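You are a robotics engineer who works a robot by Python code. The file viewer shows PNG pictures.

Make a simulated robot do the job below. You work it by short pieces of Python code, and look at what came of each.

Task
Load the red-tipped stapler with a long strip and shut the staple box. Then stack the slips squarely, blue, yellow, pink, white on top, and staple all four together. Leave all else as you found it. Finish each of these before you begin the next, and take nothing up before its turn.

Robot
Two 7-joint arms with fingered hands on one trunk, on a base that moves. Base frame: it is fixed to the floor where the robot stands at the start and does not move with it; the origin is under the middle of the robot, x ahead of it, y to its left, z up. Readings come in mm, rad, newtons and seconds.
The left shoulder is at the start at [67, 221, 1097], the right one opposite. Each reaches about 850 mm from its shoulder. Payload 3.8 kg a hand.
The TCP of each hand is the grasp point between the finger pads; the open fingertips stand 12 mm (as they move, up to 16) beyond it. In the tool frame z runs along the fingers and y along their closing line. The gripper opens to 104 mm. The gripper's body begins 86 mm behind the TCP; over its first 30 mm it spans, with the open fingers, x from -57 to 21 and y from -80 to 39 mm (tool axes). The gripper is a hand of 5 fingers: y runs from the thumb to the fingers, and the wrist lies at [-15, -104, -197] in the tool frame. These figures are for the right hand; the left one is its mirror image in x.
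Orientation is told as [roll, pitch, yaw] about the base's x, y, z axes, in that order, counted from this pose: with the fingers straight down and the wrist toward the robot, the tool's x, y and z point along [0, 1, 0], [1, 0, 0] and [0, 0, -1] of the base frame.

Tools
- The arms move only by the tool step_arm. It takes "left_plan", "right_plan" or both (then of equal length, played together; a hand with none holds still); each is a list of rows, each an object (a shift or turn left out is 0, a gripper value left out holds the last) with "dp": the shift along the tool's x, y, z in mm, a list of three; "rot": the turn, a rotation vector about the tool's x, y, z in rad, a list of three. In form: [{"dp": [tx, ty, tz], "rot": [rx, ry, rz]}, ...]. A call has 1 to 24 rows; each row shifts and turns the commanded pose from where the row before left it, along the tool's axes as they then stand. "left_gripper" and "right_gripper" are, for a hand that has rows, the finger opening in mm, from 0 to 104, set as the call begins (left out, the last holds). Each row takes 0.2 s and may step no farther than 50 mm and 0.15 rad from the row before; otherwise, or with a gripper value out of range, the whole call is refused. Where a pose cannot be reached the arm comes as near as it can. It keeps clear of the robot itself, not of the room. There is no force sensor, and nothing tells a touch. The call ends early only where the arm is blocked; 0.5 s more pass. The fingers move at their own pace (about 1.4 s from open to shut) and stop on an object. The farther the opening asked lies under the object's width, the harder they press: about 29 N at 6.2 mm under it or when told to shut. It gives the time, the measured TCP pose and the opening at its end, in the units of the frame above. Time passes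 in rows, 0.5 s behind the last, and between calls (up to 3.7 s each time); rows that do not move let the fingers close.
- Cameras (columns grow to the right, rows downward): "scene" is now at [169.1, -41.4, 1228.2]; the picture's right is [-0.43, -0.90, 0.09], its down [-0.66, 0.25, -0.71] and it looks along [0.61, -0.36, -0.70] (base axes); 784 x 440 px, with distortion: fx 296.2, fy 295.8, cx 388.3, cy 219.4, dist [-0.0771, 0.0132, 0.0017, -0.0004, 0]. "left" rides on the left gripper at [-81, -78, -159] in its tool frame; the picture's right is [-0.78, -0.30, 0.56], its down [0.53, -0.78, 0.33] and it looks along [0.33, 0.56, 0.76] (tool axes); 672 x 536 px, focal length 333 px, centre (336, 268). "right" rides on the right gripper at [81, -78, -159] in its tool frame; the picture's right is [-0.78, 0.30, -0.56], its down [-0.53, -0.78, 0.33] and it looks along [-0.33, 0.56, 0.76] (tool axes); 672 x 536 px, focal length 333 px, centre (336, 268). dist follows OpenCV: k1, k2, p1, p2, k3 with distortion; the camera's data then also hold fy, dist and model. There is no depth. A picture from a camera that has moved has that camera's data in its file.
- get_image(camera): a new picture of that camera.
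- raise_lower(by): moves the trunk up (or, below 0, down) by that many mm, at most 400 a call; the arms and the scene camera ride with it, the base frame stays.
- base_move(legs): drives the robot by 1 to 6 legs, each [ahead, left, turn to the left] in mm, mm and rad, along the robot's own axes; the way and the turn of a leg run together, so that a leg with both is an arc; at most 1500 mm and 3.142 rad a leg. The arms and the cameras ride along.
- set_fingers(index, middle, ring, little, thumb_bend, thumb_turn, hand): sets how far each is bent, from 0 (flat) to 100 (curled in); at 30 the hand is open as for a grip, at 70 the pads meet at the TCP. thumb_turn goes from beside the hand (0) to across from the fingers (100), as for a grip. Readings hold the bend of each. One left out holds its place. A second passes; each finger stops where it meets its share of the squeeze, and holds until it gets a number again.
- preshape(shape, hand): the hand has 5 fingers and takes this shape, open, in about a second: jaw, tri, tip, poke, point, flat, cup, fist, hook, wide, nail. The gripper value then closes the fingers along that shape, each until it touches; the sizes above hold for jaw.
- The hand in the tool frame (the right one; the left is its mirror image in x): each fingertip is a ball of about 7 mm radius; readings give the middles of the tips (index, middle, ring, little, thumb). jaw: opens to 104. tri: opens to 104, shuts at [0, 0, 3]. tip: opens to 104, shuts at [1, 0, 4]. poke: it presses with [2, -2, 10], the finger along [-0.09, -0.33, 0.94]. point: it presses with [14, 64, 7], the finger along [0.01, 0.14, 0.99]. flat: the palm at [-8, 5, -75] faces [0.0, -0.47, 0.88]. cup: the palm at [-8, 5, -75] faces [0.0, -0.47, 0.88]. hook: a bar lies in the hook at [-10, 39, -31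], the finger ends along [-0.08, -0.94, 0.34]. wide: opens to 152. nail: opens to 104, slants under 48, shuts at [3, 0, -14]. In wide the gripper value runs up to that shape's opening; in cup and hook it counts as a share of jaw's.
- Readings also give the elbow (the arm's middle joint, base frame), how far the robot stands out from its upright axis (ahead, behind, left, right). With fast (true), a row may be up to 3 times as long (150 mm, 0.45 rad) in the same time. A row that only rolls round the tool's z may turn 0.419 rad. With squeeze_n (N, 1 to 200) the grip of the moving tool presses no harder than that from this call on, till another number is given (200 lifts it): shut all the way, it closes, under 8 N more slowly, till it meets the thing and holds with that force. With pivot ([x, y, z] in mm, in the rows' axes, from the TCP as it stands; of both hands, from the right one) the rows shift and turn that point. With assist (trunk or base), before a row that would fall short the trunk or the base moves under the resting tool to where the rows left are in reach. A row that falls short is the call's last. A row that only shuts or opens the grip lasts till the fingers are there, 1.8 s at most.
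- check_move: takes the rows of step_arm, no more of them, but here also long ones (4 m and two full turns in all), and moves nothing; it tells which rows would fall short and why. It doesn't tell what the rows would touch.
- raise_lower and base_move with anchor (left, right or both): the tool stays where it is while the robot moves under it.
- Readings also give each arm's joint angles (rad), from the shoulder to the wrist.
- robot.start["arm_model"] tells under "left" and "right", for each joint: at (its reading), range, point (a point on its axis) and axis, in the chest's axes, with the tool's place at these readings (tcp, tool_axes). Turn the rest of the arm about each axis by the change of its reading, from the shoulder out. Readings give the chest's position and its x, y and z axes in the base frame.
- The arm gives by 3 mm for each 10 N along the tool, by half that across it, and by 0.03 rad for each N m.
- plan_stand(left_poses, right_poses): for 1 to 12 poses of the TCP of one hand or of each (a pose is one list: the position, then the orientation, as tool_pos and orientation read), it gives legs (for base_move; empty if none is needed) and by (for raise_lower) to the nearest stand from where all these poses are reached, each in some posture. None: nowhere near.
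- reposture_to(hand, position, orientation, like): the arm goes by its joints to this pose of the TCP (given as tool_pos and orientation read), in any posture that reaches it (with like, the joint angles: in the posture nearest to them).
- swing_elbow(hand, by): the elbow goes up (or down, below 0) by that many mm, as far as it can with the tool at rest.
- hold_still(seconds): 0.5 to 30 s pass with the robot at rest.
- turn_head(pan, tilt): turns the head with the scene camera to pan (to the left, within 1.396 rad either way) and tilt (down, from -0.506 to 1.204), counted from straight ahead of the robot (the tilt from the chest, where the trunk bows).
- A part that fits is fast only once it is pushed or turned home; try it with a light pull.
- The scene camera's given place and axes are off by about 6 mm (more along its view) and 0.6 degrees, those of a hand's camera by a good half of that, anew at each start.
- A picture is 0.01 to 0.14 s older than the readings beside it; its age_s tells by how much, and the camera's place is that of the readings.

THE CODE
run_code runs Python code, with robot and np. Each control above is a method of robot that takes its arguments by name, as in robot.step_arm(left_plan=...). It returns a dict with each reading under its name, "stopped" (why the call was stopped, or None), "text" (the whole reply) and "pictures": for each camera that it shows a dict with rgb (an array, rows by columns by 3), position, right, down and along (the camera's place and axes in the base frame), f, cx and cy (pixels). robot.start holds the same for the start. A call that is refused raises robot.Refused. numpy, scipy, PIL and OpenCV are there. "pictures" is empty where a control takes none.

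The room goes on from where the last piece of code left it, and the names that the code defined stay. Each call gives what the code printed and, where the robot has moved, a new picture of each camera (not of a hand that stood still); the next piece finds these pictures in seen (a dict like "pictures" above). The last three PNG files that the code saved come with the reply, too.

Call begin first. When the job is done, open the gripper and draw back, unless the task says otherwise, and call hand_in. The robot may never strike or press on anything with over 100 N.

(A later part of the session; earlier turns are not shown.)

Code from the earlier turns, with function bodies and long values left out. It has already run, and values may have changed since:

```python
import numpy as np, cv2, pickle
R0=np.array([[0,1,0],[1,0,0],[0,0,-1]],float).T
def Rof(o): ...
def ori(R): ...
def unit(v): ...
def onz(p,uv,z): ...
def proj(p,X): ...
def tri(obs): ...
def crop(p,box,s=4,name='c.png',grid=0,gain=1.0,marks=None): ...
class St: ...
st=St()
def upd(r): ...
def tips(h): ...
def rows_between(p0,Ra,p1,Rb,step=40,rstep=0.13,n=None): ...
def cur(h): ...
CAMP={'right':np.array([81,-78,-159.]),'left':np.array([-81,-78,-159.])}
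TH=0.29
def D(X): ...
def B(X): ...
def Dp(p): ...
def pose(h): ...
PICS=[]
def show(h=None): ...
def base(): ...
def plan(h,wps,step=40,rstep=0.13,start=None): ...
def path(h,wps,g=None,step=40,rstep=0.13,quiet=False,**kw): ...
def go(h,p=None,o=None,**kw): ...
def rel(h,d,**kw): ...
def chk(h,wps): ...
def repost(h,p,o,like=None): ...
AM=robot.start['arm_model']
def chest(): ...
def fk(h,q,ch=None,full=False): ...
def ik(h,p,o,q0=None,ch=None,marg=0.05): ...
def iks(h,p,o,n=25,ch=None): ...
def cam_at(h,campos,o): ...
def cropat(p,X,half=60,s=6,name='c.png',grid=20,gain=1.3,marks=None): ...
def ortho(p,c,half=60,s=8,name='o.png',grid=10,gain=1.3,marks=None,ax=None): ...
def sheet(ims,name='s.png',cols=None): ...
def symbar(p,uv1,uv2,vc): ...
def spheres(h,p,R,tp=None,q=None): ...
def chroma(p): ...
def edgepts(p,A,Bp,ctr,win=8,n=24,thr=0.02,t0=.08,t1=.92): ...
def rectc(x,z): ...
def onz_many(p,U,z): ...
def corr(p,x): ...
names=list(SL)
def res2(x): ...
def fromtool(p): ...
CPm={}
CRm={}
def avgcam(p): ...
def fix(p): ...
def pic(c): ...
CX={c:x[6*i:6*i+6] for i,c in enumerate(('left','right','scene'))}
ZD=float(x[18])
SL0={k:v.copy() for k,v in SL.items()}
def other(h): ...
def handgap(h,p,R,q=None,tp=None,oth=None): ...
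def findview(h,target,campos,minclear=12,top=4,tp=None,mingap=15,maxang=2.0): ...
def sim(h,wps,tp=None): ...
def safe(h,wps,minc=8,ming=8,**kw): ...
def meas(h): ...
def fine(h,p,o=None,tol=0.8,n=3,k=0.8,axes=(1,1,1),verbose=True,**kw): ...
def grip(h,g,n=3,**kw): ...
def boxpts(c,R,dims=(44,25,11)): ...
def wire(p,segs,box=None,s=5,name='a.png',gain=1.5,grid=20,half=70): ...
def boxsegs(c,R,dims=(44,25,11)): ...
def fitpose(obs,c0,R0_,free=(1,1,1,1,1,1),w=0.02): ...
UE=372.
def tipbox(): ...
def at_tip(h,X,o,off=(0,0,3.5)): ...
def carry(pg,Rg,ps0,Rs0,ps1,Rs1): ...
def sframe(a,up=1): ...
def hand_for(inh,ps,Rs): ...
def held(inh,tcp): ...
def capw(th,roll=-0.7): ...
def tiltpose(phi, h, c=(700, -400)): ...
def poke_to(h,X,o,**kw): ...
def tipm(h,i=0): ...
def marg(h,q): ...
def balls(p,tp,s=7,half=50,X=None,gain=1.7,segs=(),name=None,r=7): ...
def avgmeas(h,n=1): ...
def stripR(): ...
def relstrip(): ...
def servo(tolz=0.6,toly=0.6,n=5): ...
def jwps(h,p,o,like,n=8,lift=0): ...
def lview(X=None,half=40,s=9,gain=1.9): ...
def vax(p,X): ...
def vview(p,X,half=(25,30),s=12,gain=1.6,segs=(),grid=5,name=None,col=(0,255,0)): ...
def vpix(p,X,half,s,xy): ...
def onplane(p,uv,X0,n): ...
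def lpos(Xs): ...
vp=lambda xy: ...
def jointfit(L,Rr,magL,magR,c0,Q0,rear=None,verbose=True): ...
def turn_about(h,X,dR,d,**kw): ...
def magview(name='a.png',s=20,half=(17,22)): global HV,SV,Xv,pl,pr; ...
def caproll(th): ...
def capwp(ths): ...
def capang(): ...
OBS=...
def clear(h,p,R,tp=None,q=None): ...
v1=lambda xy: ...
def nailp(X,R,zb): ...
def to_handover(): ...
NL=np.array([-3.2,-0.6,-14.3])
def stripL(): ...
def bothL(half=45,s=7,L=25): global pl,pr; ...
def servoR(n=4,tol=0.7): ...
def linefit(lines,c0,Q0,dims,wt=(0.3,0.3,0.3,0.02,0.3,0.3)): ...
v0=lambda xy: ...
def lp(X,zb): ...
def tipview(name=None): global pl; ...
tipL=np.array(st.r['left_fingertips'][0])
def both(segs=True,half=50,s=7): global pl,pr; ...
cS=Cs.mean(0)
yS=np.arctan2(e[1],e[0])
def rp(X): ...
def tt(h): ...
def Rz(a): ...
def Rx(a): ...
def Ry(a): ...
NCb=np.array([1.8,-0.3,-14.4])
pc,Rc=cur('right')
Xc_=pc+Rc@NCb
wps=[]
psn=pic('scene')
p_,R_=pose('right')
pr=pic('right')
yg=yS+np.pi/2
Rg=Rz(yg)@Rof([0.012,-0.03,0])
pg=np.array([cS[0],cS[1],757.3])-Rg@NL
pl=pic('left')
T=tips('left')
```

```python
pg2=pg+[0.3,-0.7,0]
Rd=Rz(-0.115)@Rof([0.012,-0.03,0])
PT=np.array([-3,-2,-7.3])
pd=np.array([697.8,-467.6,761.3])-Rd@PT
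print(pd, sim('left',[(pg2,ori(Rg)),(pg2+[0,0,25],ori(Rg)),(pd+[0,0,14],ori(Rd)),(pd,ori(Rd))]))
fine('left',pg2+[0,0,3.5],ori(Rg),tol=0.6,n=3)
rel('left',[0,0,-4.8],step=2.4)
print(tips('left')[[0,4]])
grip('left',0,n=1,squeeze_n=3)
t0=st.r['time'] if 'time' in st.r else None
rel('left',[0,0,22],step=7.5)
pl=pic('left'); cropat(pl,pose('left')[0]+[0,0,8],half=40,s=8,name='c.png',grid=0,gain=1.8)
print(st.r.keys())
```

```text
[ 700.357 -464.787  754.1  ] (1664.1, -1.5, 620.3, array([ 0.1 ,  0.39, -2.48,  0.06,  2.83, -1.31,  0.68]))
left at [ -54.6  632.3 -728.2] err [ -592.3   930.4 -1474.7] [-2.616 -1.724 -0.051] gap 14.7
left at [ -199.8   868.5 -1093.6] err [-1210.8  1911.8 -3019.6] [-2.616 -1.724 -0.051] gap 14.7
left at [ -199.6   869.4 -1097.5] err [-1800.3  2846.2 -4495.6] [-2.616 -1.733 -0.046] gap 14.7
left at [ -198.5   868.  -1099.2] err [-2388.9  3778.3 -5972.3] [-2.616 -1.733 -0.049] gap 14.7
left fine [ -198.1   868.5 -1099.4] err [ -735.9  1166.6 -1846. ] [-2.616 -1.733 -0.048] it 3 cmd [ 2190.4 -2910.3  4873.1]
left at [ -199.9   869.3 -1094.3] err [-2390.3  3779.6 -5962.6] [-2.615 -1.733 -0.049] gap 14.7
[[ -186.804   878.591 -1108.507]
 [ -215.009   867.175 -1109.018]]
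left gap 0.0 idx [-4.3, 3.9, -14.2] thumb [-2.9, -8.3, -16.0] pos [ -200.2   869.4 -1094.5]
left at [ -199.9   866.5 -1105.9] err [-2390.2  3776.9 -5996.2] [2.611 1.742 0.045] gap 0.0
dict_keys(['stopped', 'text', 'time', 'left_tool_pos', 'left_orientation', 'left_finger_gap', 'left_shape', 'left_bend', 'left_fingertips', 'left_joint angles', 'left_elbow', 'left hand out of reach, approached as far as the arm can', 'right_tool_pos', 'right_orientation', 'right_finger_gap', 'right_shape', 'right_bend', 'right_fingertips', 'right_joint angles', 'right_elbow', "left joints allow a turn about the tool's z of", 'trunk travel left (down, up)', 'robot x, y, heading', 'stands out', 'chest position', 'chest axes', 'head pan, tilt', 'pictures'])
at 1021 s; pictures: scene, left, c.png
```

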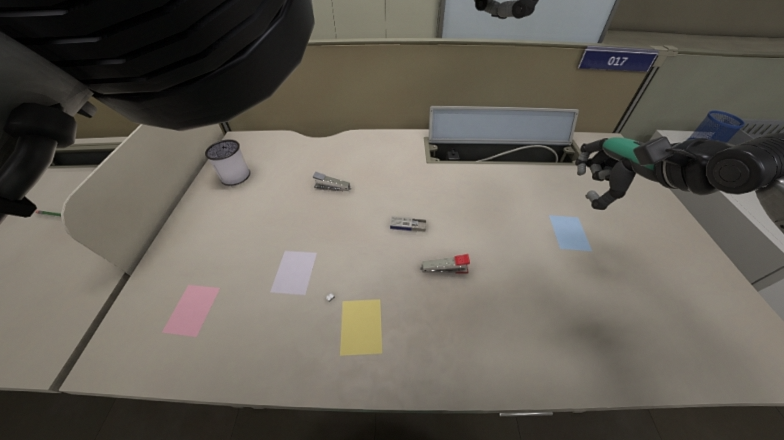

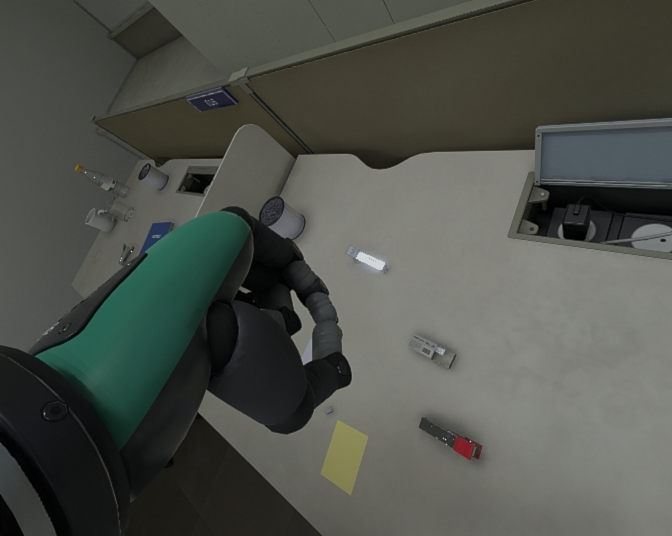

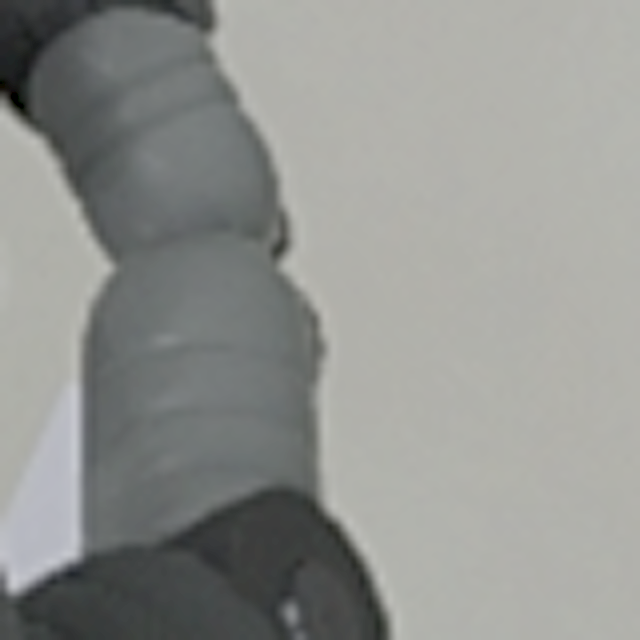

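```python
import dis, types
print(st.r['text'][:1500])
for f in (D,B,pose):
    print(f.__name__); dis.dis(f)
users={}
for k,f in list(globals().items()):
    if isinstance(f,types.FunctionType) and f.__globals__ is globals():
        def names(c):
            s=set(i.argval for i in dis.get_instructions(c) if i.opname=='LOAD_GLOBAL')
            for cc in c.co_consts:
                if isinstance(cc,types.CodeType): s|=names(cc)
            return s
        for n_ in names(f.__code__):
            if n_ in globals() and not isinstance(globals()[n_],(types.FunctionType,types.ModuleType,type)): users.setdefault(n_,[]).append(k)
for k,v_ in users.items(): print(k,v_)
```

```text
time: 1020.5
left_tool_pos: [803.1, -307.3, 1128.9]
left_orientation: [-0.008, -0.023, 1.108]
left_finger_gap: 0.0
left_shape: nail
left_bend: [76.0, 97.0, 99.0, 99.0, 50.0, 100.0]
left_fingertips: [[-4.3, 3.9, -14.2], [9.4, -4.4, -52.8], [25.0, -5.6, -61.2], [36.2, -7.1, -66.7], [-2.9, -8.3, -16.0]]
left_joint angles: [2.278, -0.41, -1.566, 0.597, 1.312, -1.962, 1.644]
left_elbow: [496.4, -198.7, 1226.8]
left hand out of reach, approached as far as the arm can: row 2 (row 2: joint 2 at its end (1 is at the shoulder); short by 3.0 mm and 0.0 rad)
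right_tool_pos: [864.2, -513.0, 881.4]
right_orientation: [0.2, -0.203, 0.29]
right_finger_gap: 36.4
right_shape: nail
right_bend: [67.0, 93.0, 95.0, 96.0, 47.0, 100.0]
right_fingertips: [[2.8, 26.1, -13.8], [-9.1, -3.2, -47.3], [-25.1, -7.0, -54.7], [-35.8, -8.1, -62.2], [1.9, -26.4, -14.5]]
right_joint angles: [0.262, 1.012, 0.066, 2.014, 0.965, -1.058, 0.429]
right_elbow: [480.9, -779.6, 949.0]
left joints allow a turn about the tool's z of: [2.618, 0.0]
trunk travel left (down, up): [-180.0, 277.0]
robot x, y, heading: [246.3, -360.3, 0.299]
stands out: [605.0, 356.0, 359.0, 546.0]
chest position: [267.5, -349.9, 1108.2]
chest axes: [[0.9374, 0.2887, -0.1946], [-0.2942, 0.9557, 0.0003], [0.186, 0.057, 0.9809]]
head pan, tilt: [0.002, 0.648]
D
  4           RESUME                   0
              LOAD_GLOBAL              0 (Rd)
              LOAD_ATTR                2 (T)
              LOAD_GLOBAL              4 (np)
              LOAD_ATTR                7 (array + NULL|self)
              LOAD_FAST                0 (X)
              LOAD_GLOBAL              8 (float)
              CALL                     2
              BINARY_OP                4 (@)
              RETURN_VALUE
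B
  5           RESUME                   0
              LOAD_GLOBAL              0 (Rd)
              LOAD_GLOBAL              2 (np)
              LOAD_ATTR                5 (array + NULL|self)
              LOAD_FAST                0 (X)
              LOAD_GLOBAL              6 (float)
              CALL                     2
              BINARY_OP                4 (@)
              RETURN_VALUE
pose
 11           RESUME                   0
              LOAD_GLOBAL              1 (D + NULL)
              LOAD_GLOBAL              2 (st)
              LOAD_ATTR                4 (r)
              LOAD_FAST                0 (h)
              LOAD_CONST               1 ('_tool_pos')
              BINARY_OP                0 (+)
              BINARY_SUBSCR
              CALL                     1
              LOAD_GLOBAL              6 (Rd)
              LOAD_ATTR                8 (T)
              LOAD_GLOBAL             11 (Rof + NULL)
              LOAD_GLOBAL              2 (st)
              LOAD_ATTR                4 (r)
              LOAD_FAST                0 (h)
              LOAD_CONST               2 ('_orientation')
              BINARY_OP                0 (+)
              BINARY_SUBSCR
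              CALL                     1
              BINARY_OP                4 (@)
              BUILD_TUPLE              2
              RETURN_VALUE
R0 ['Rof', 'ori']
st ['upd', 'pose', 'show', 'tips', 'cur', 'pic', 'base', 'path', 'repost', 'chest', 'ik', 'spheres', 'findview', 'handgap', 'sim', 'tipbox', 'poke_to', 'f', 'both', 'jwps', 'magview', 'bothL']
Rd ['pose', 'D', 'B', 'repost', 'chest', 'f']
robot ['pic', 'path', 'chk', 'grip', 'repost']
PICS ['pic']
TH ['base']
AM ['fk', 'ik', 'iks', 'marg']
CAMP ['cam_at', 'spheres', 'findview']
IGN ['clear']
OBS ['clear']
ZD ['clear']
UE ['clear']
CAMRT ['findview']
VIEWS ['res2']
obs ['res2']
CPm ['fromtool', 'avgcam', 'fix']
CRm ['fromtool', 'avgcam', 'fix']
CX ['fix']
BT ['tipbox']
OFFL ['capw', 'capang']
CP ['capw', 'capang']
ps ['capw', 'capang']
dcmd ['capw']
Rs ['capw', 'capang']
BinL ['tiltpose']
SR ['both', 'stripR', 'to_handover']
F1 ['both', 'to_handover']
pr ['both', 'vp', 'magview', 'jointfit', 'bothL']
SRR ['both', 'stripR', 'to_handover']
LS ['both']
pl ['both', 'magview', 'jointfit', 'v0', 'bothL', 'tipview']
SL ['servo', 'to_handover']
Xv ['vp', 'magview']
SV ['vp']
HV ['vp']
SLp ['lpos', 'magview', 'stripL', 'bothL']
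QM ['lpos']
SLR ['lpos', 'magview', 'stripL', 'bothL']
hh ['magview']
l ['magview']
OFFX ['magview']
w ['magview']
Xs ['v0']
T ['v1']
PV ['v1']
NC ['nailp']
TL ['to_handover']
SRt ['servoR']
Rg ['lp']
tipL ['lp', 'tipview']
RLs ['tipview']
cL ['tipview']
oP ['rp']
tipR ['rp']
at 1021 s; pictures: none, as the robot has not moved
```

```python
Rd=Rz(TH); st.cmd={}
_K=dict(Rd=Rd.copy(),R0=np.array(R0).copy(),CPm=CPm,CRm=CRm,CX=CX,AM=AM,CAMP=CAMP,TH=TH,ZD=ZD,UE=UE,robot=robot,st=st,PICS=PICS,D=D,B=B,Rof=Rof,ori=ori,pose=pose,cur=cur,Rz=Rz,Rx=Rx,Ry=Ry,tips=tips,unit=unit)
def guard():
    g=globals()
    assert np.array_equal(g['Rd'],_K['Rd']) and np.array_equal(g['R0'],_K['R0']),'frame var overwritten'
    for k in _K:
        if k not in('Rd','R0'): assert g[k] is _K[k], k+' overwritten'
_path0=path
def path(h,wps,*a,far=450,**kw):
    guard()
    p=cur(h)[0]
    assert np.linalg.norm(p-pose(h)[0])<25,'commanded pose far from measured'
    for w_ in wps:
        if w_[0] is not None:
            assert np.linalg.norm(np.array(w_[0])-p)<far,'long move'
            p=np.array(w_[0])
    return _path0(h,wps,*a,**kw)
print(R0, TH); show(); print(base())
psn=pic('scene'); pl=pic('left')
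ortho(psn,(620,-380,750),half=200,s=2.5,name='o1.png',grid=50,marks=[np.r_[cS[:2],754.3]]+[c for k in ('yellow','white') for c in rectc(SL0[k] if len(SL0[k])==5 else list(SL0[k])+[91,65],750)])
```

```text
[[ 0.  1.  0.]
 [ 1.  0.  0.]
 [ 0.  0. -1.]] 0.29
left [ 681.7 -524.1 1128.9] [-0.008 -0.023  0.818] gap 0.0 nail q [ 2.28 -0.41 -1.57  0.6   1.31 -1.96  1.64] elb [ 419. -332. 1227.]
right [ 681.4 -738.7  881.4] [ 0.2   -0.203  0.   ] gap 36.4 nail q [ 0.26  1.01  0.07  2.01  0.96 -1.06  0.43] elb [ 238. -885.  949.]
(array([ 133. , -415.7]), 0.009)
at 1021 s; pictures: o1.png
```

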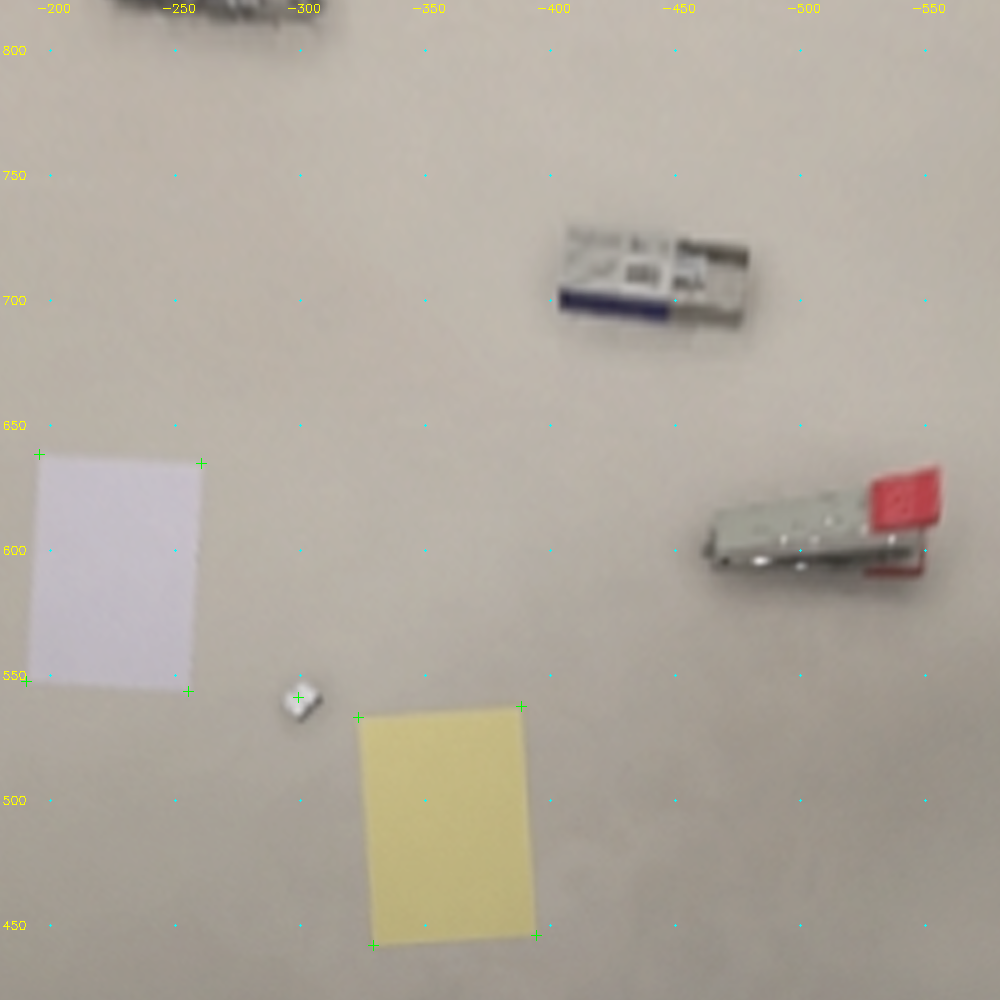

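```python
wp_=[(np.array([620,-400,1020.]),[0,-0.03,0.82]),(np.array([545,-300,880.]),ori(Rg))]
print(sim('left',wp_)); print(chk('left',wp_))
```

```text
(0.0, 119.3, 158.4, array([ 2.  ,  0.57, -1.86,  2.24,  1.21, -1.86,  2.44]))
every row is in reach
left fingertips at the last pose, as now bent (base frame): [[615.0, -131.0, 893.0], [599.0, -134.0, 932.0], [584.0, -129.0, 940.0], [573.0, -125.0, 945.0], [608.0, -142.0, 893.0]]
at 1021 s; pictures: scene
```

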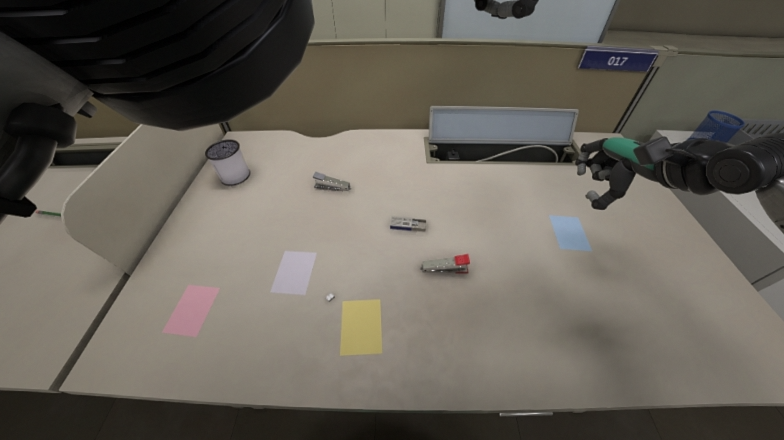

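```python
path('left',wp_); show()
grip('left',15,n=3,squeeze_n=200)
Rdrop=Rz(-0.115)@Rof([0.012,-0.03,0])
pd=np.array([697.8,-467.6,761.3])-Rdrop@PT
print(pd, sim('left',[(pg2+[0,0,25],ori(Rg)),(pg2,ori(Rg)),(pg2+[0,0,25],ori(Rg)),(pd+[0,0,14],ori(Rdrop)),(pd,ori(Rdrop))]))
safe('left',[(pg+[0,0,50],ori(Rg))])
fine('left',pg2+[0,0,16],ori(Rg),tol=0.7,n=3)
pl=pic('left'); T=tips('left'); print(T[[0,4]]); show()
ortho(pl,(cS[0],cS[1],754.3),half=25,s=16,name='o2.png',grid=5,marks=[np.r_[T[0][:2],754.3],np.r_[T[4][:2],754.3],np.r_[cS[:2],754.3]])
```

```text
left at [ 545.3 -301.7  879.5] err [ 0.3 -1.7 -0.5] [-0.006 -0.003  0.006] gap 0.0
left [ 545.3 -301.7  879.5] [ 0.006 -0.028  0.834] gap 0.0 nail q [ 2.27  0.48 -2.09  2.24  1.36 -1.63  2.51] elb [ 436.  -78. 1220.]
right [ 681.4 -738.7  881.2] [ 0.2   -0.203  0.   ] gap 36.4 nail q [ 0.26  1.01  0.07  2.01  0.96 -1.06  0.43] elb [ 238. -885.  949.]
left gap 14.6 idx [-2.8, 15.5, -12.5] thumb [-4.0, -16.0, -14.9] pos [ 545.8 -301.8  879.8]
[ 700.357 -464.787  754.1  ] (0.0, -2.9, 128.5, array([ 1.94,  0.08, -2.24,  1.51,  0.97, -0.86,  1.71]))
left at [ 538.  -297.7  790.6] err [ 0.6 -0.3 -2.5] [-0.006 -0.003  0.006] gap 14.6
left at [ 540.5 -297.7  757.4] err [ 2.8  0.4 -1.7] [-0.005  0.     0.002] gap 14.6
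left fine [ 536.5 -298.7  759.3] err [-1.2 -0.6  0.2] [-0.007 -0.002  0.006] it 3 cmd [ 535.1 -297.3  761.3]
[[ 548.385 -289.773  772.482]
 [ 528.084 -313.957  774.055]]
left [ 536.1 -299.1  759.6] [ 0.006 -0.026  0.834] gap 14.6 nail q [ 1.96  0.42 -2.19  2.17  1.05 -1.62  2.66] elb [ 469.  -92. 1131.]
right [ 681.2 -738.3  881.6] [ 0.2   -0.201 -0.   ] gap 36.4 nail q [ 0.27  1.02  0.08  2.02  0.97 -1.07  0.44] elb [ 242. -884.  946.]
at 1029 s; pictures: scene, left, o2.png
```

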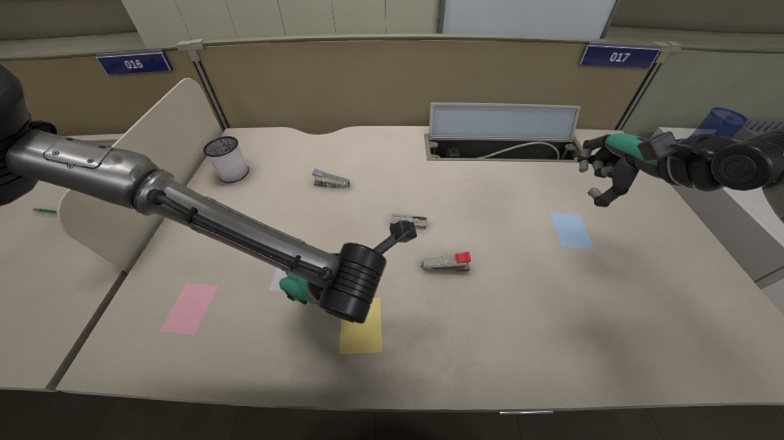

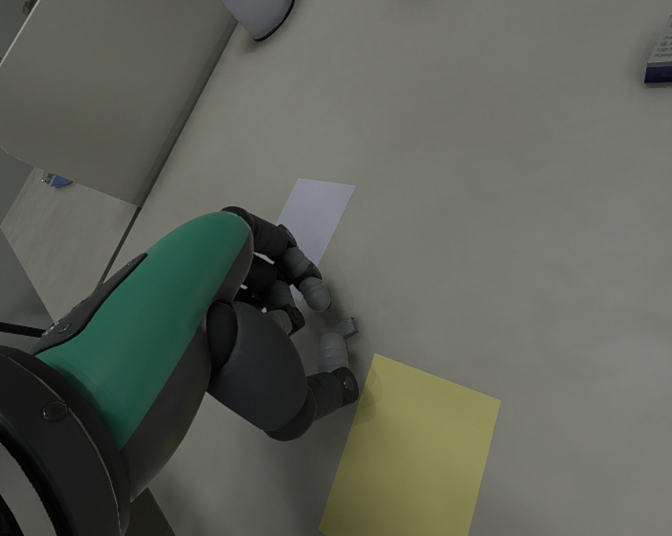

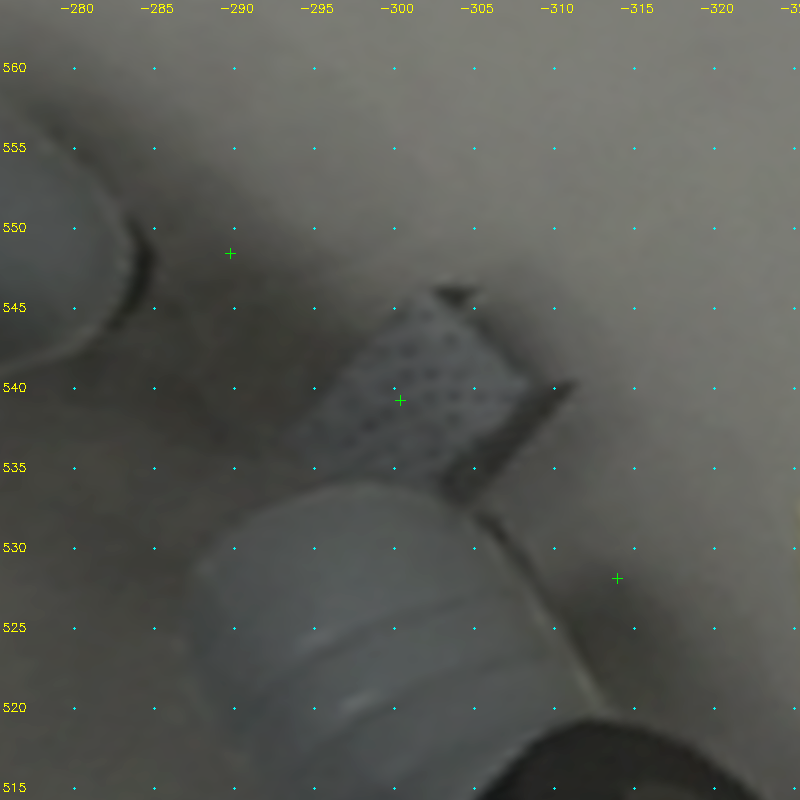

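```python
go('left',pg2+[0,0,45],ori(Rg),step=15)
upd(robot.swing_elbow(hand='left',by=-130)); st.cmd={}; show()
fine('left',pg2+[0,0,14],ori(Rg),tol=0.7,n=3)
pl=pic('left'); T=tips('left'); print(T[[0,4]]); show()
ortho(pl,(cS[0],cS[1],754.3),half=25,s=16,name='o2.png',grid=5,marks=[np.r_[T[0][:2],754.3],np.r_[T[4][:2],754.3],np.r_[cS[:2],754.3]])
```

```text
left at [ 539.3 -299.9  786.2] err [ 1.5 -1.9 -1.9] [-0.007 -0.002  0.006] gap 14.6
left [ 539.1 -300.1  786.2] [ 0.007 -0.025  0.834] gap 14.6 nail q [ 1.45  0.62 -1.66  2.2   0.74 -2.01  2.34] elb [ 438.  -43. 1010.]
right [ 681.5 -738.4  881.4] [ 0.2   -0.201 -0.   ] gap 36.4 nail q [ 0.26  1.02  0.08  2.02  0.97 -1.06  0.43] elb [ 242. -884.  946.]
left fine [ 538.2 -298.4  757.5] err [ 0.5 -0.4  0.4] [ 0.004  0.    -0.003] it 1 cmd [ 536.4 -298.4  757.6]
[[ 549.888 -290.239  770.364]
 [ 529.354 -314.239  771.707]]
left [ 537.5 -299.3  757.4] [ 0.014 -0.033  0.824] gap 14.6 nail q [ 1.46  0.6  -1.76  2.16  0.71 -1.94  2.38] elb [ 438.  -48. 1010.]
right [ 681.2 -738.4  881.7] [ 0.2   -0.203  0.   ] gap 36.4 nail q [ 0.26  1.02  0.08  2.02  0.97 -1.06  0.43] elb [ 242. -884.  946.]
at 1032 s; pictures: scene, o2.png
```

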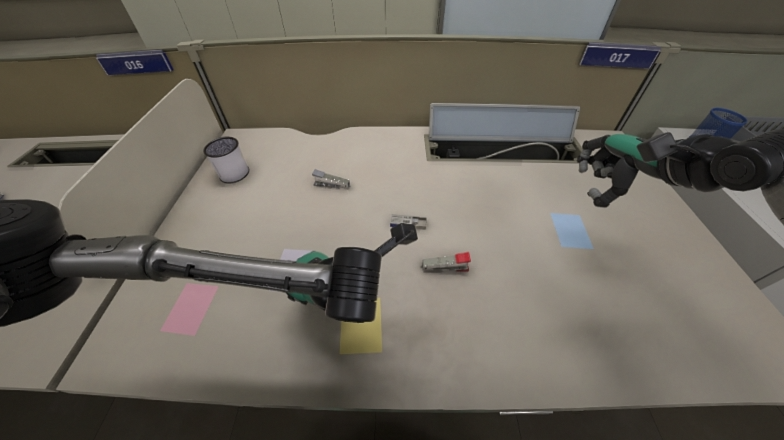

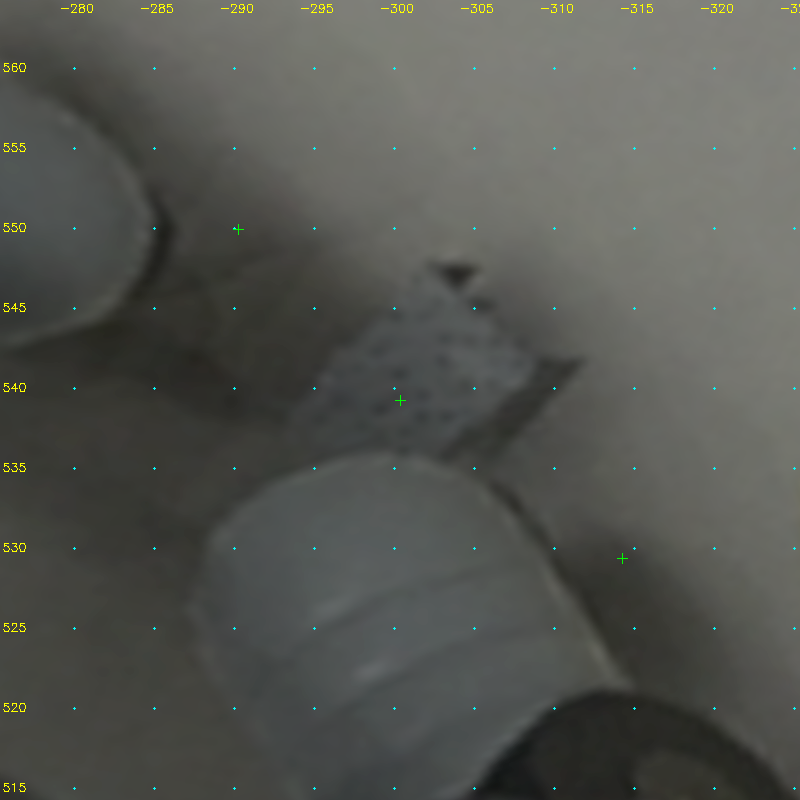

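```python
fine('left',pg2+[0,0,3.5],ori(Rg),tol=0.6,n=3)
rel('left',[0,0,-4.8],step=2.4)
print(tips('left')[[0,4]])
grip('left',0,n=1,squeeze_n=3)
rel('left',[0,0,20],step=7)
gp=st.r['left_finger_gap']
if 3.0<gp<8:
    path('left',[(pd+[0,0,10],ori(Rdrop))],step=32,rstep=0.15)
pl=pic('left'); cropat(pl,pose('left')[0]+[0,0,8],half=50,s=8,name='c.png',grid=0,gain=1.8)
ortho(pl,(700,-465,760),half=25,s=16,name='o2.png',grid=5,marks=[np.r_[(pose('left')[0]+pose('left')[1]@PT)[:2],760]])
```

```text
left fine [ 538.  -296.9  745.8] err [ 0.3  1.1 -0.8] [ 0.005  0.    -0.003] it 3 cmd [ 537.4 -298.7  746.1]
left at [ 536.4 -298.4  742.8] err [-1.   0.2  1.5] [ 0.003 -0.003 -0.005] gap 15.1
[[ 548.202 -290.183  757.652]
 [ 527.384 -312.347  757.321]]
left gap 6.7 idx [-4.0, 8.5, -14.5] thumb [-1.8, -11.9, -15.5] pos [ 536.4 -297.9  742.5]
left at [ 537.7 -296.7  760.8] err [ 0.3  2.  -0.5] [ 0.004  0.001 -0.003] gap 5.7
left at [ 698.9 -465.6  762.6] err [-1.4 -0.8 -1.5] [ 0.008 -0.004 -0.007] gap 5.7
at 1040 s; pictures: scene, left, c.png, o2.png
```

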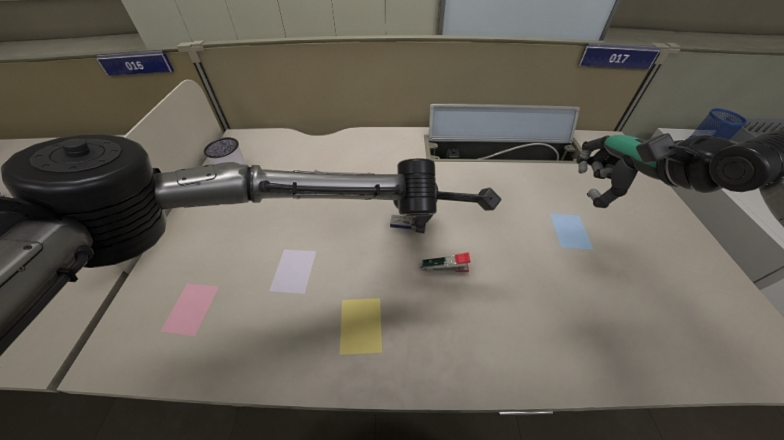

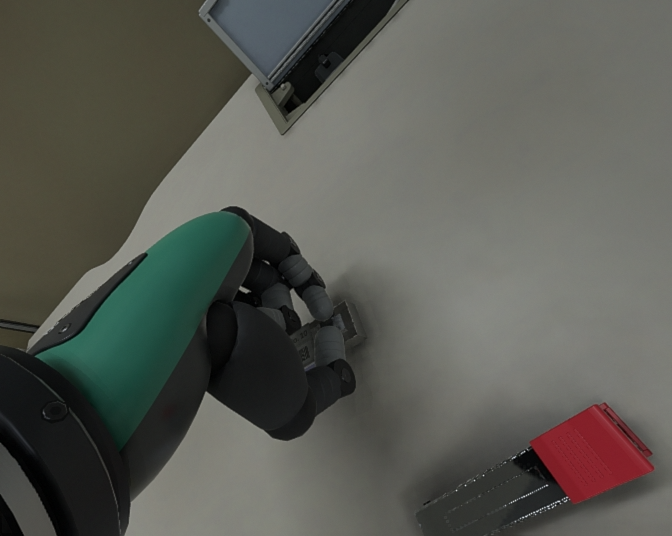

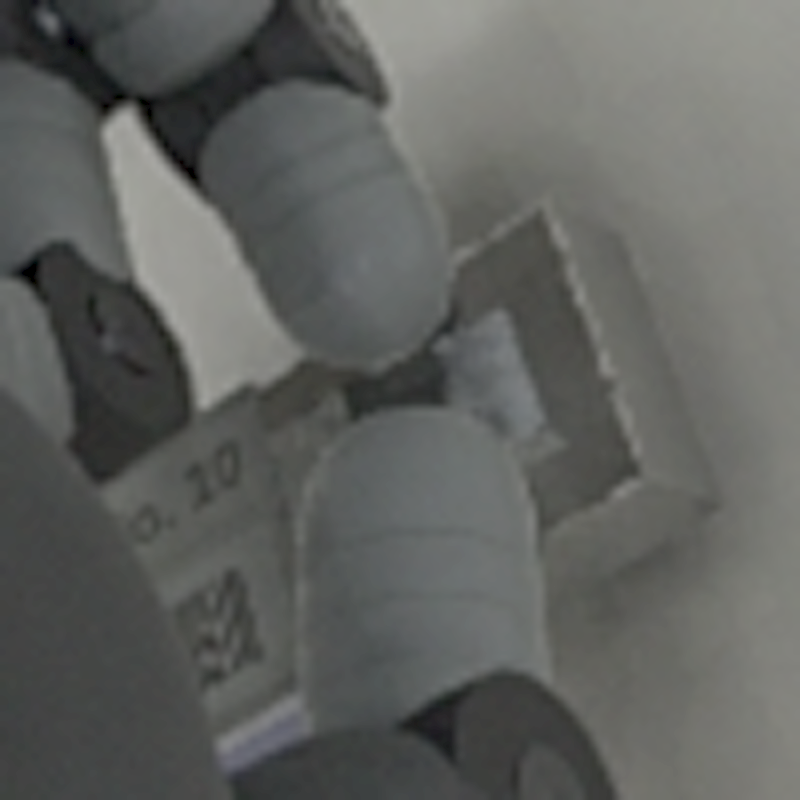

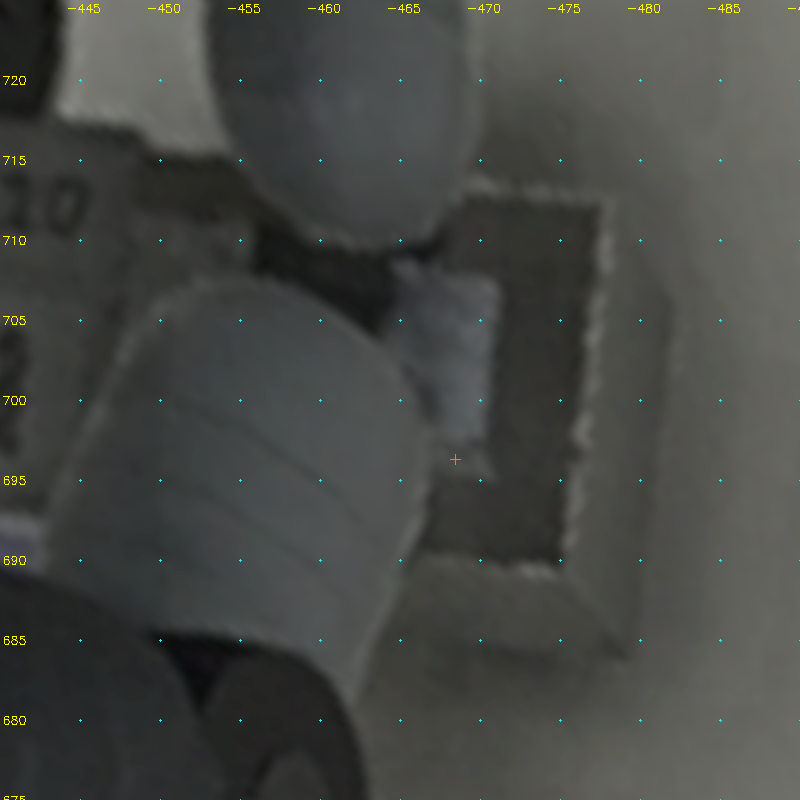

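```python
p_,R_=pose('left')
tg_=p_+[2.6,2.4,-7.6]
fine('left',tg_+[0,0,2.0],ori(Rdrop),tol=0.9,n=2)
rel('left',[0,0,-2.0],step=2)
pl=pic('left'); cropat(pl,pose('left')[0]+[0,0,8],half=50,s=8,name='c.png',grid=0,gain=1.8)
e_=pose('left')[0]-tg_; print(e_)
if st.r['left_finger_gap']>3 and np.abs(e_[:2]).max()<1.8:
    grip('left',13,n=3)
    rel('left',[0,0,20],step=7)
    rel('left',[-5,45,15],step=20)
    pl=pic('left')
ortho(pl,(700,-460,760),half=30,s=13,name='o2.png',grid=5)
```

```text
left fine [ 701.4 -463.7  756.7] err [-0.1 -0.5 -0.3] [ 0.004 -0.005 -0.005] it 0 cmd [ 701.5 -463.2  757. ]
left at [ 702.2 -463.2  754.3] err [ 0.6 -0.  -0.7] [ 0.004 -0.006 -0.004] gap 5.7
[ 0.615 -0.02  -0.7  ]
left gap 13.5 idx [-2.8, 14.7, -13.9] thumb [-3.0, -15.2, -15.2] pos [ 702.  -463.3  754.6]
left at [ 699.8 -464.1  775.5] err [-1.7 -0.9  0.5] [ 0.004 -0.006 -0.004] gap 13.6
left at [ 696.1 -420.1  790.3] err [-0.4 -1.9  0.3] [ 0.003 -0.007 -0.004] gap 13.6
at 1045 s; pictures: scene, left, c.png, o2.png
```

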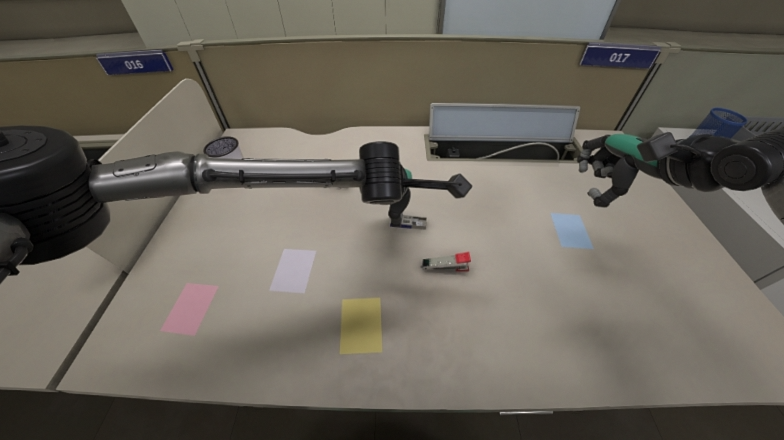

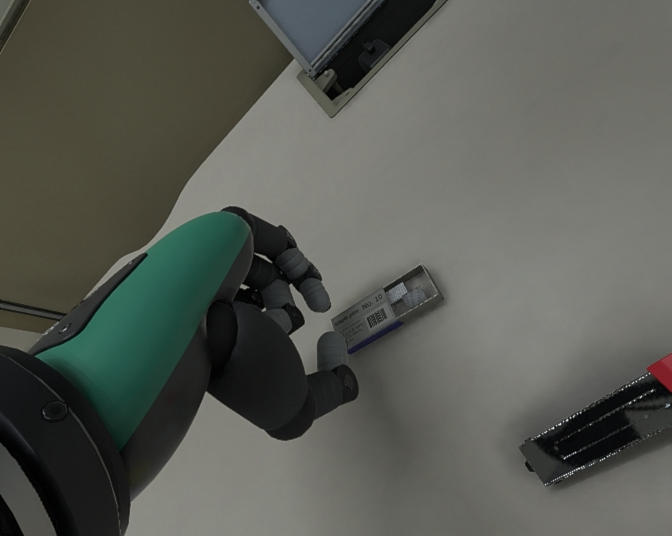

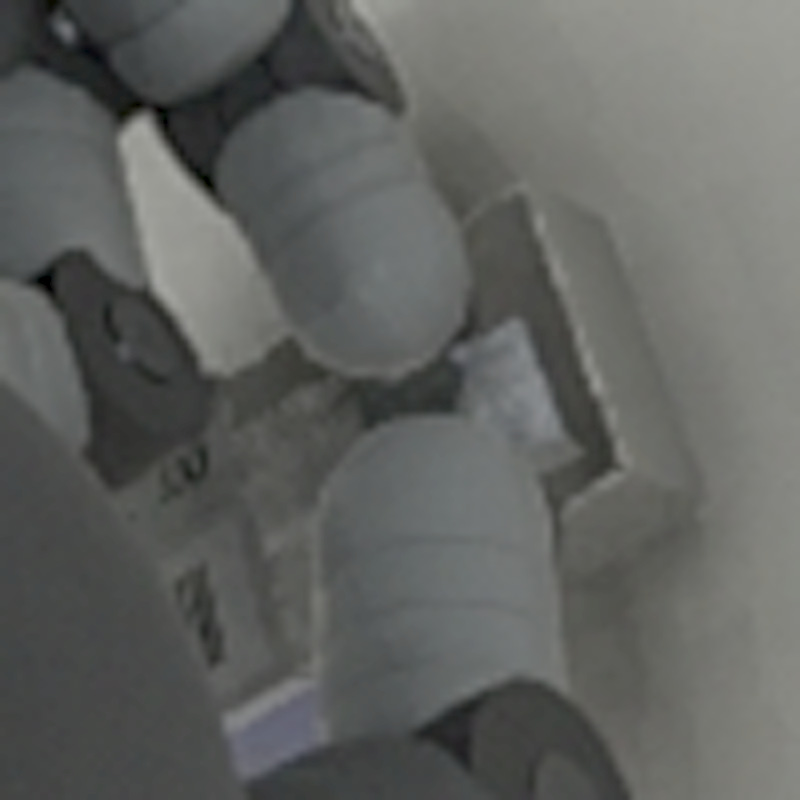

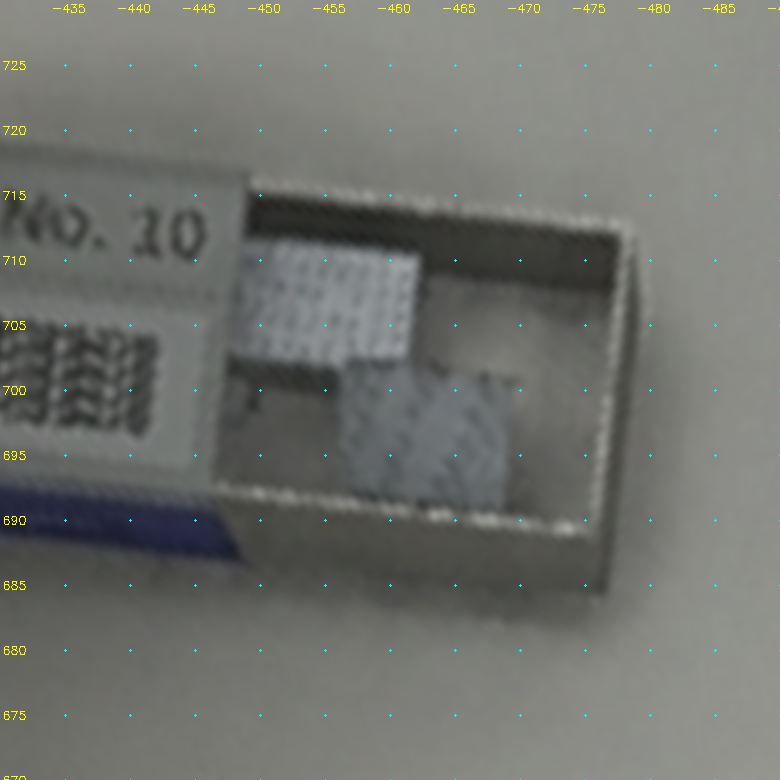

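```python
pA=pl
safe('left',[(np.array([770,-400,790.]),[0,-0.03,-0.115])])
pB=pic('left')
ortho(pB,(700,-460,755.2),half=22,s=17,name='o1.png',grid=5,gain=1.6)
ortho(pA,(700,-460,755.2),half=22,s=17,name='o2.png',grid=5,gain=1.6)
print(pA['position'],pB['position'])
```

```text
left at [ 767.7 -401.8  790. ] err [-2.3 -1.8 -0. ] [ 0.007  0.003 -0.007] gap 13.6
[ 601.45  -493.364  945.749] [ 675.323 -474.439  947.3  ]
at 1045 s; pictures: scene, left, o1.png, o2.png
```

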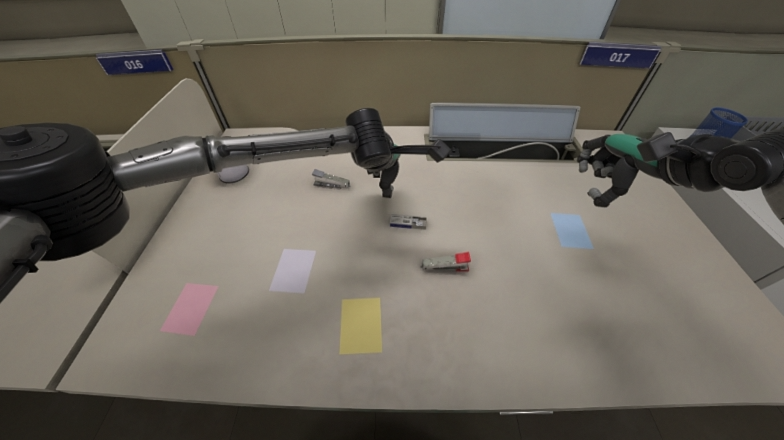

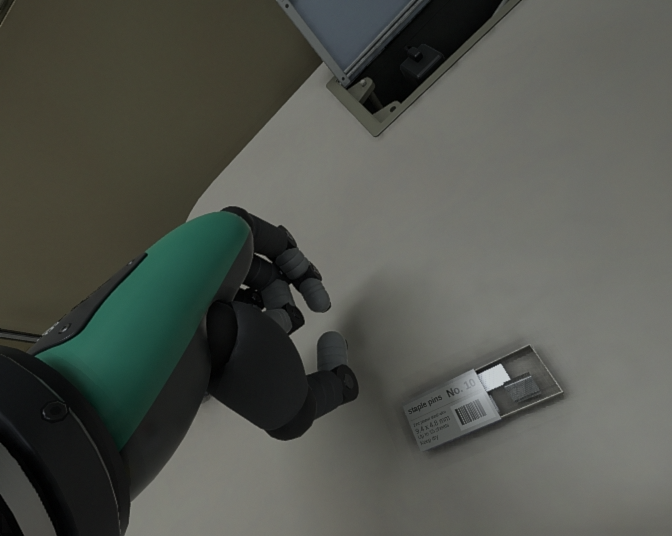

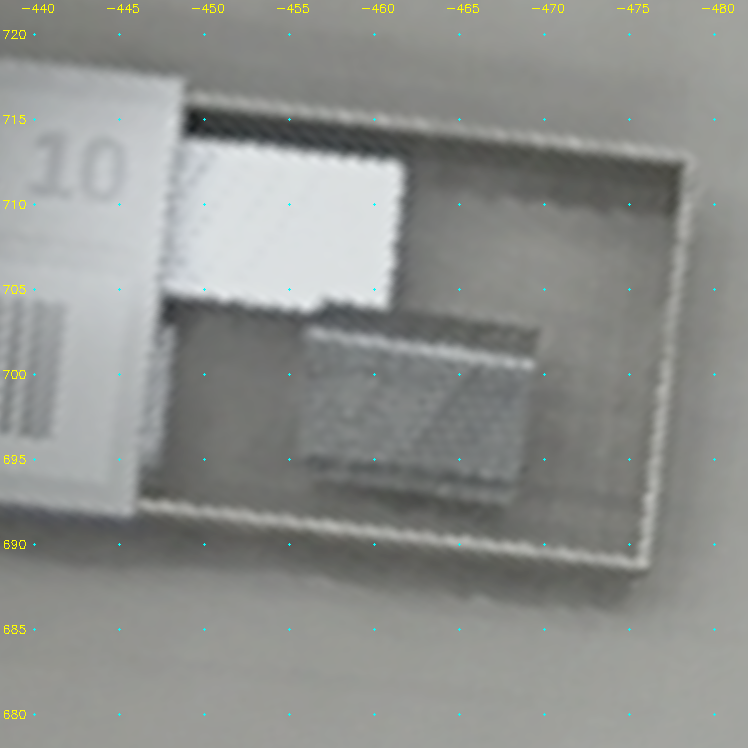

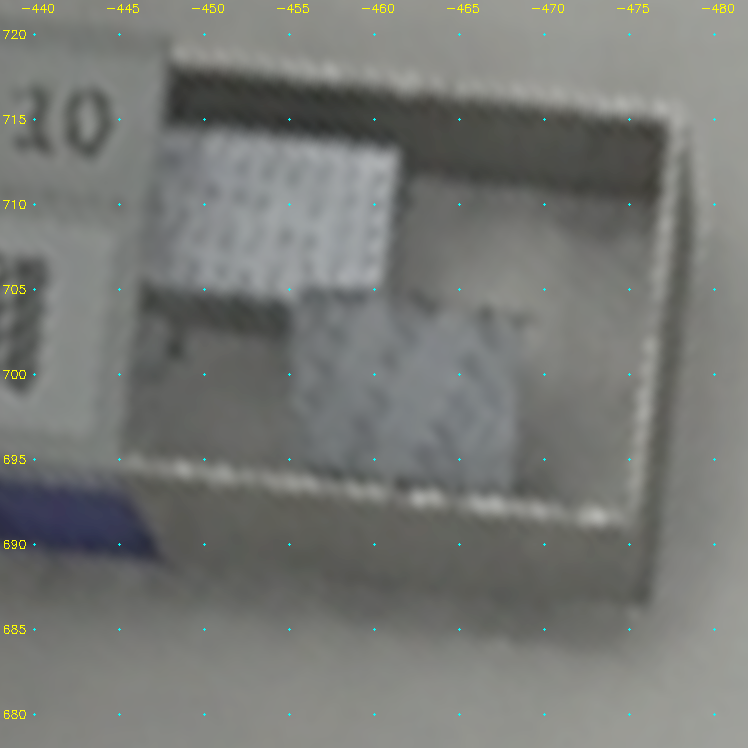

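```python
oPL=[-0.1,-0.35,0]
safe('left',[(np.array([705,-440,820.]),oPL)])
upd(robot.preshape(shape='poke',hand='left'))
print(tipL, tt('left'))
def lpk(X): return np.array(X,float)-Rof(oPL)@tipL
go('left',lpk([701.5,-454,780]),oPL,step=15)
fine('left',lpk([701.3,-454,770.5]),oPL,tol=0.6,n=4)
print(tips('left')[0], tt('left')[0])
pl=pic('left'); cropat(pl,(701,-458,762),half=50,s=8,name='c.png',grid=0,gain=1.8)
ortho(pl,(700,-460,759.8),half=22,s=17,name='o1.png',grid=5,gain=1.6)
```

```text
left at [ 705.7 -439.7  819. ] err [ 0.7  0.3 -1. ] [ 0.006 -0.007 -0.001] gap 13.6
[-3.1 -1.5  2.1] [[ -1.    6.5   4.8]
 [  8.6  -2.7 -42.4]
 [ 25.1  -7.4 -50.1]
 [ 37.1  -8.1 -55.6]
 [-12.    0.9 -39.7]]
left at [ 701.7 -451.9  781.5] err [-0.6 -1.2 -0.7] [ 0.007 -0.002 -0.007] gap 0.0
left fine [ 702.8 -450.   772.6] err [ 0.7  0.7 -0.1] [ 0.006 -0.001 -0.005] it 4 cmd [ 704.1 -449.8  772.8]
[ 704.837 -453.461  771.063] [-3.3  1.1  3. ]
at 1051 s; pictures: scene, left, c.png, o1.png
```

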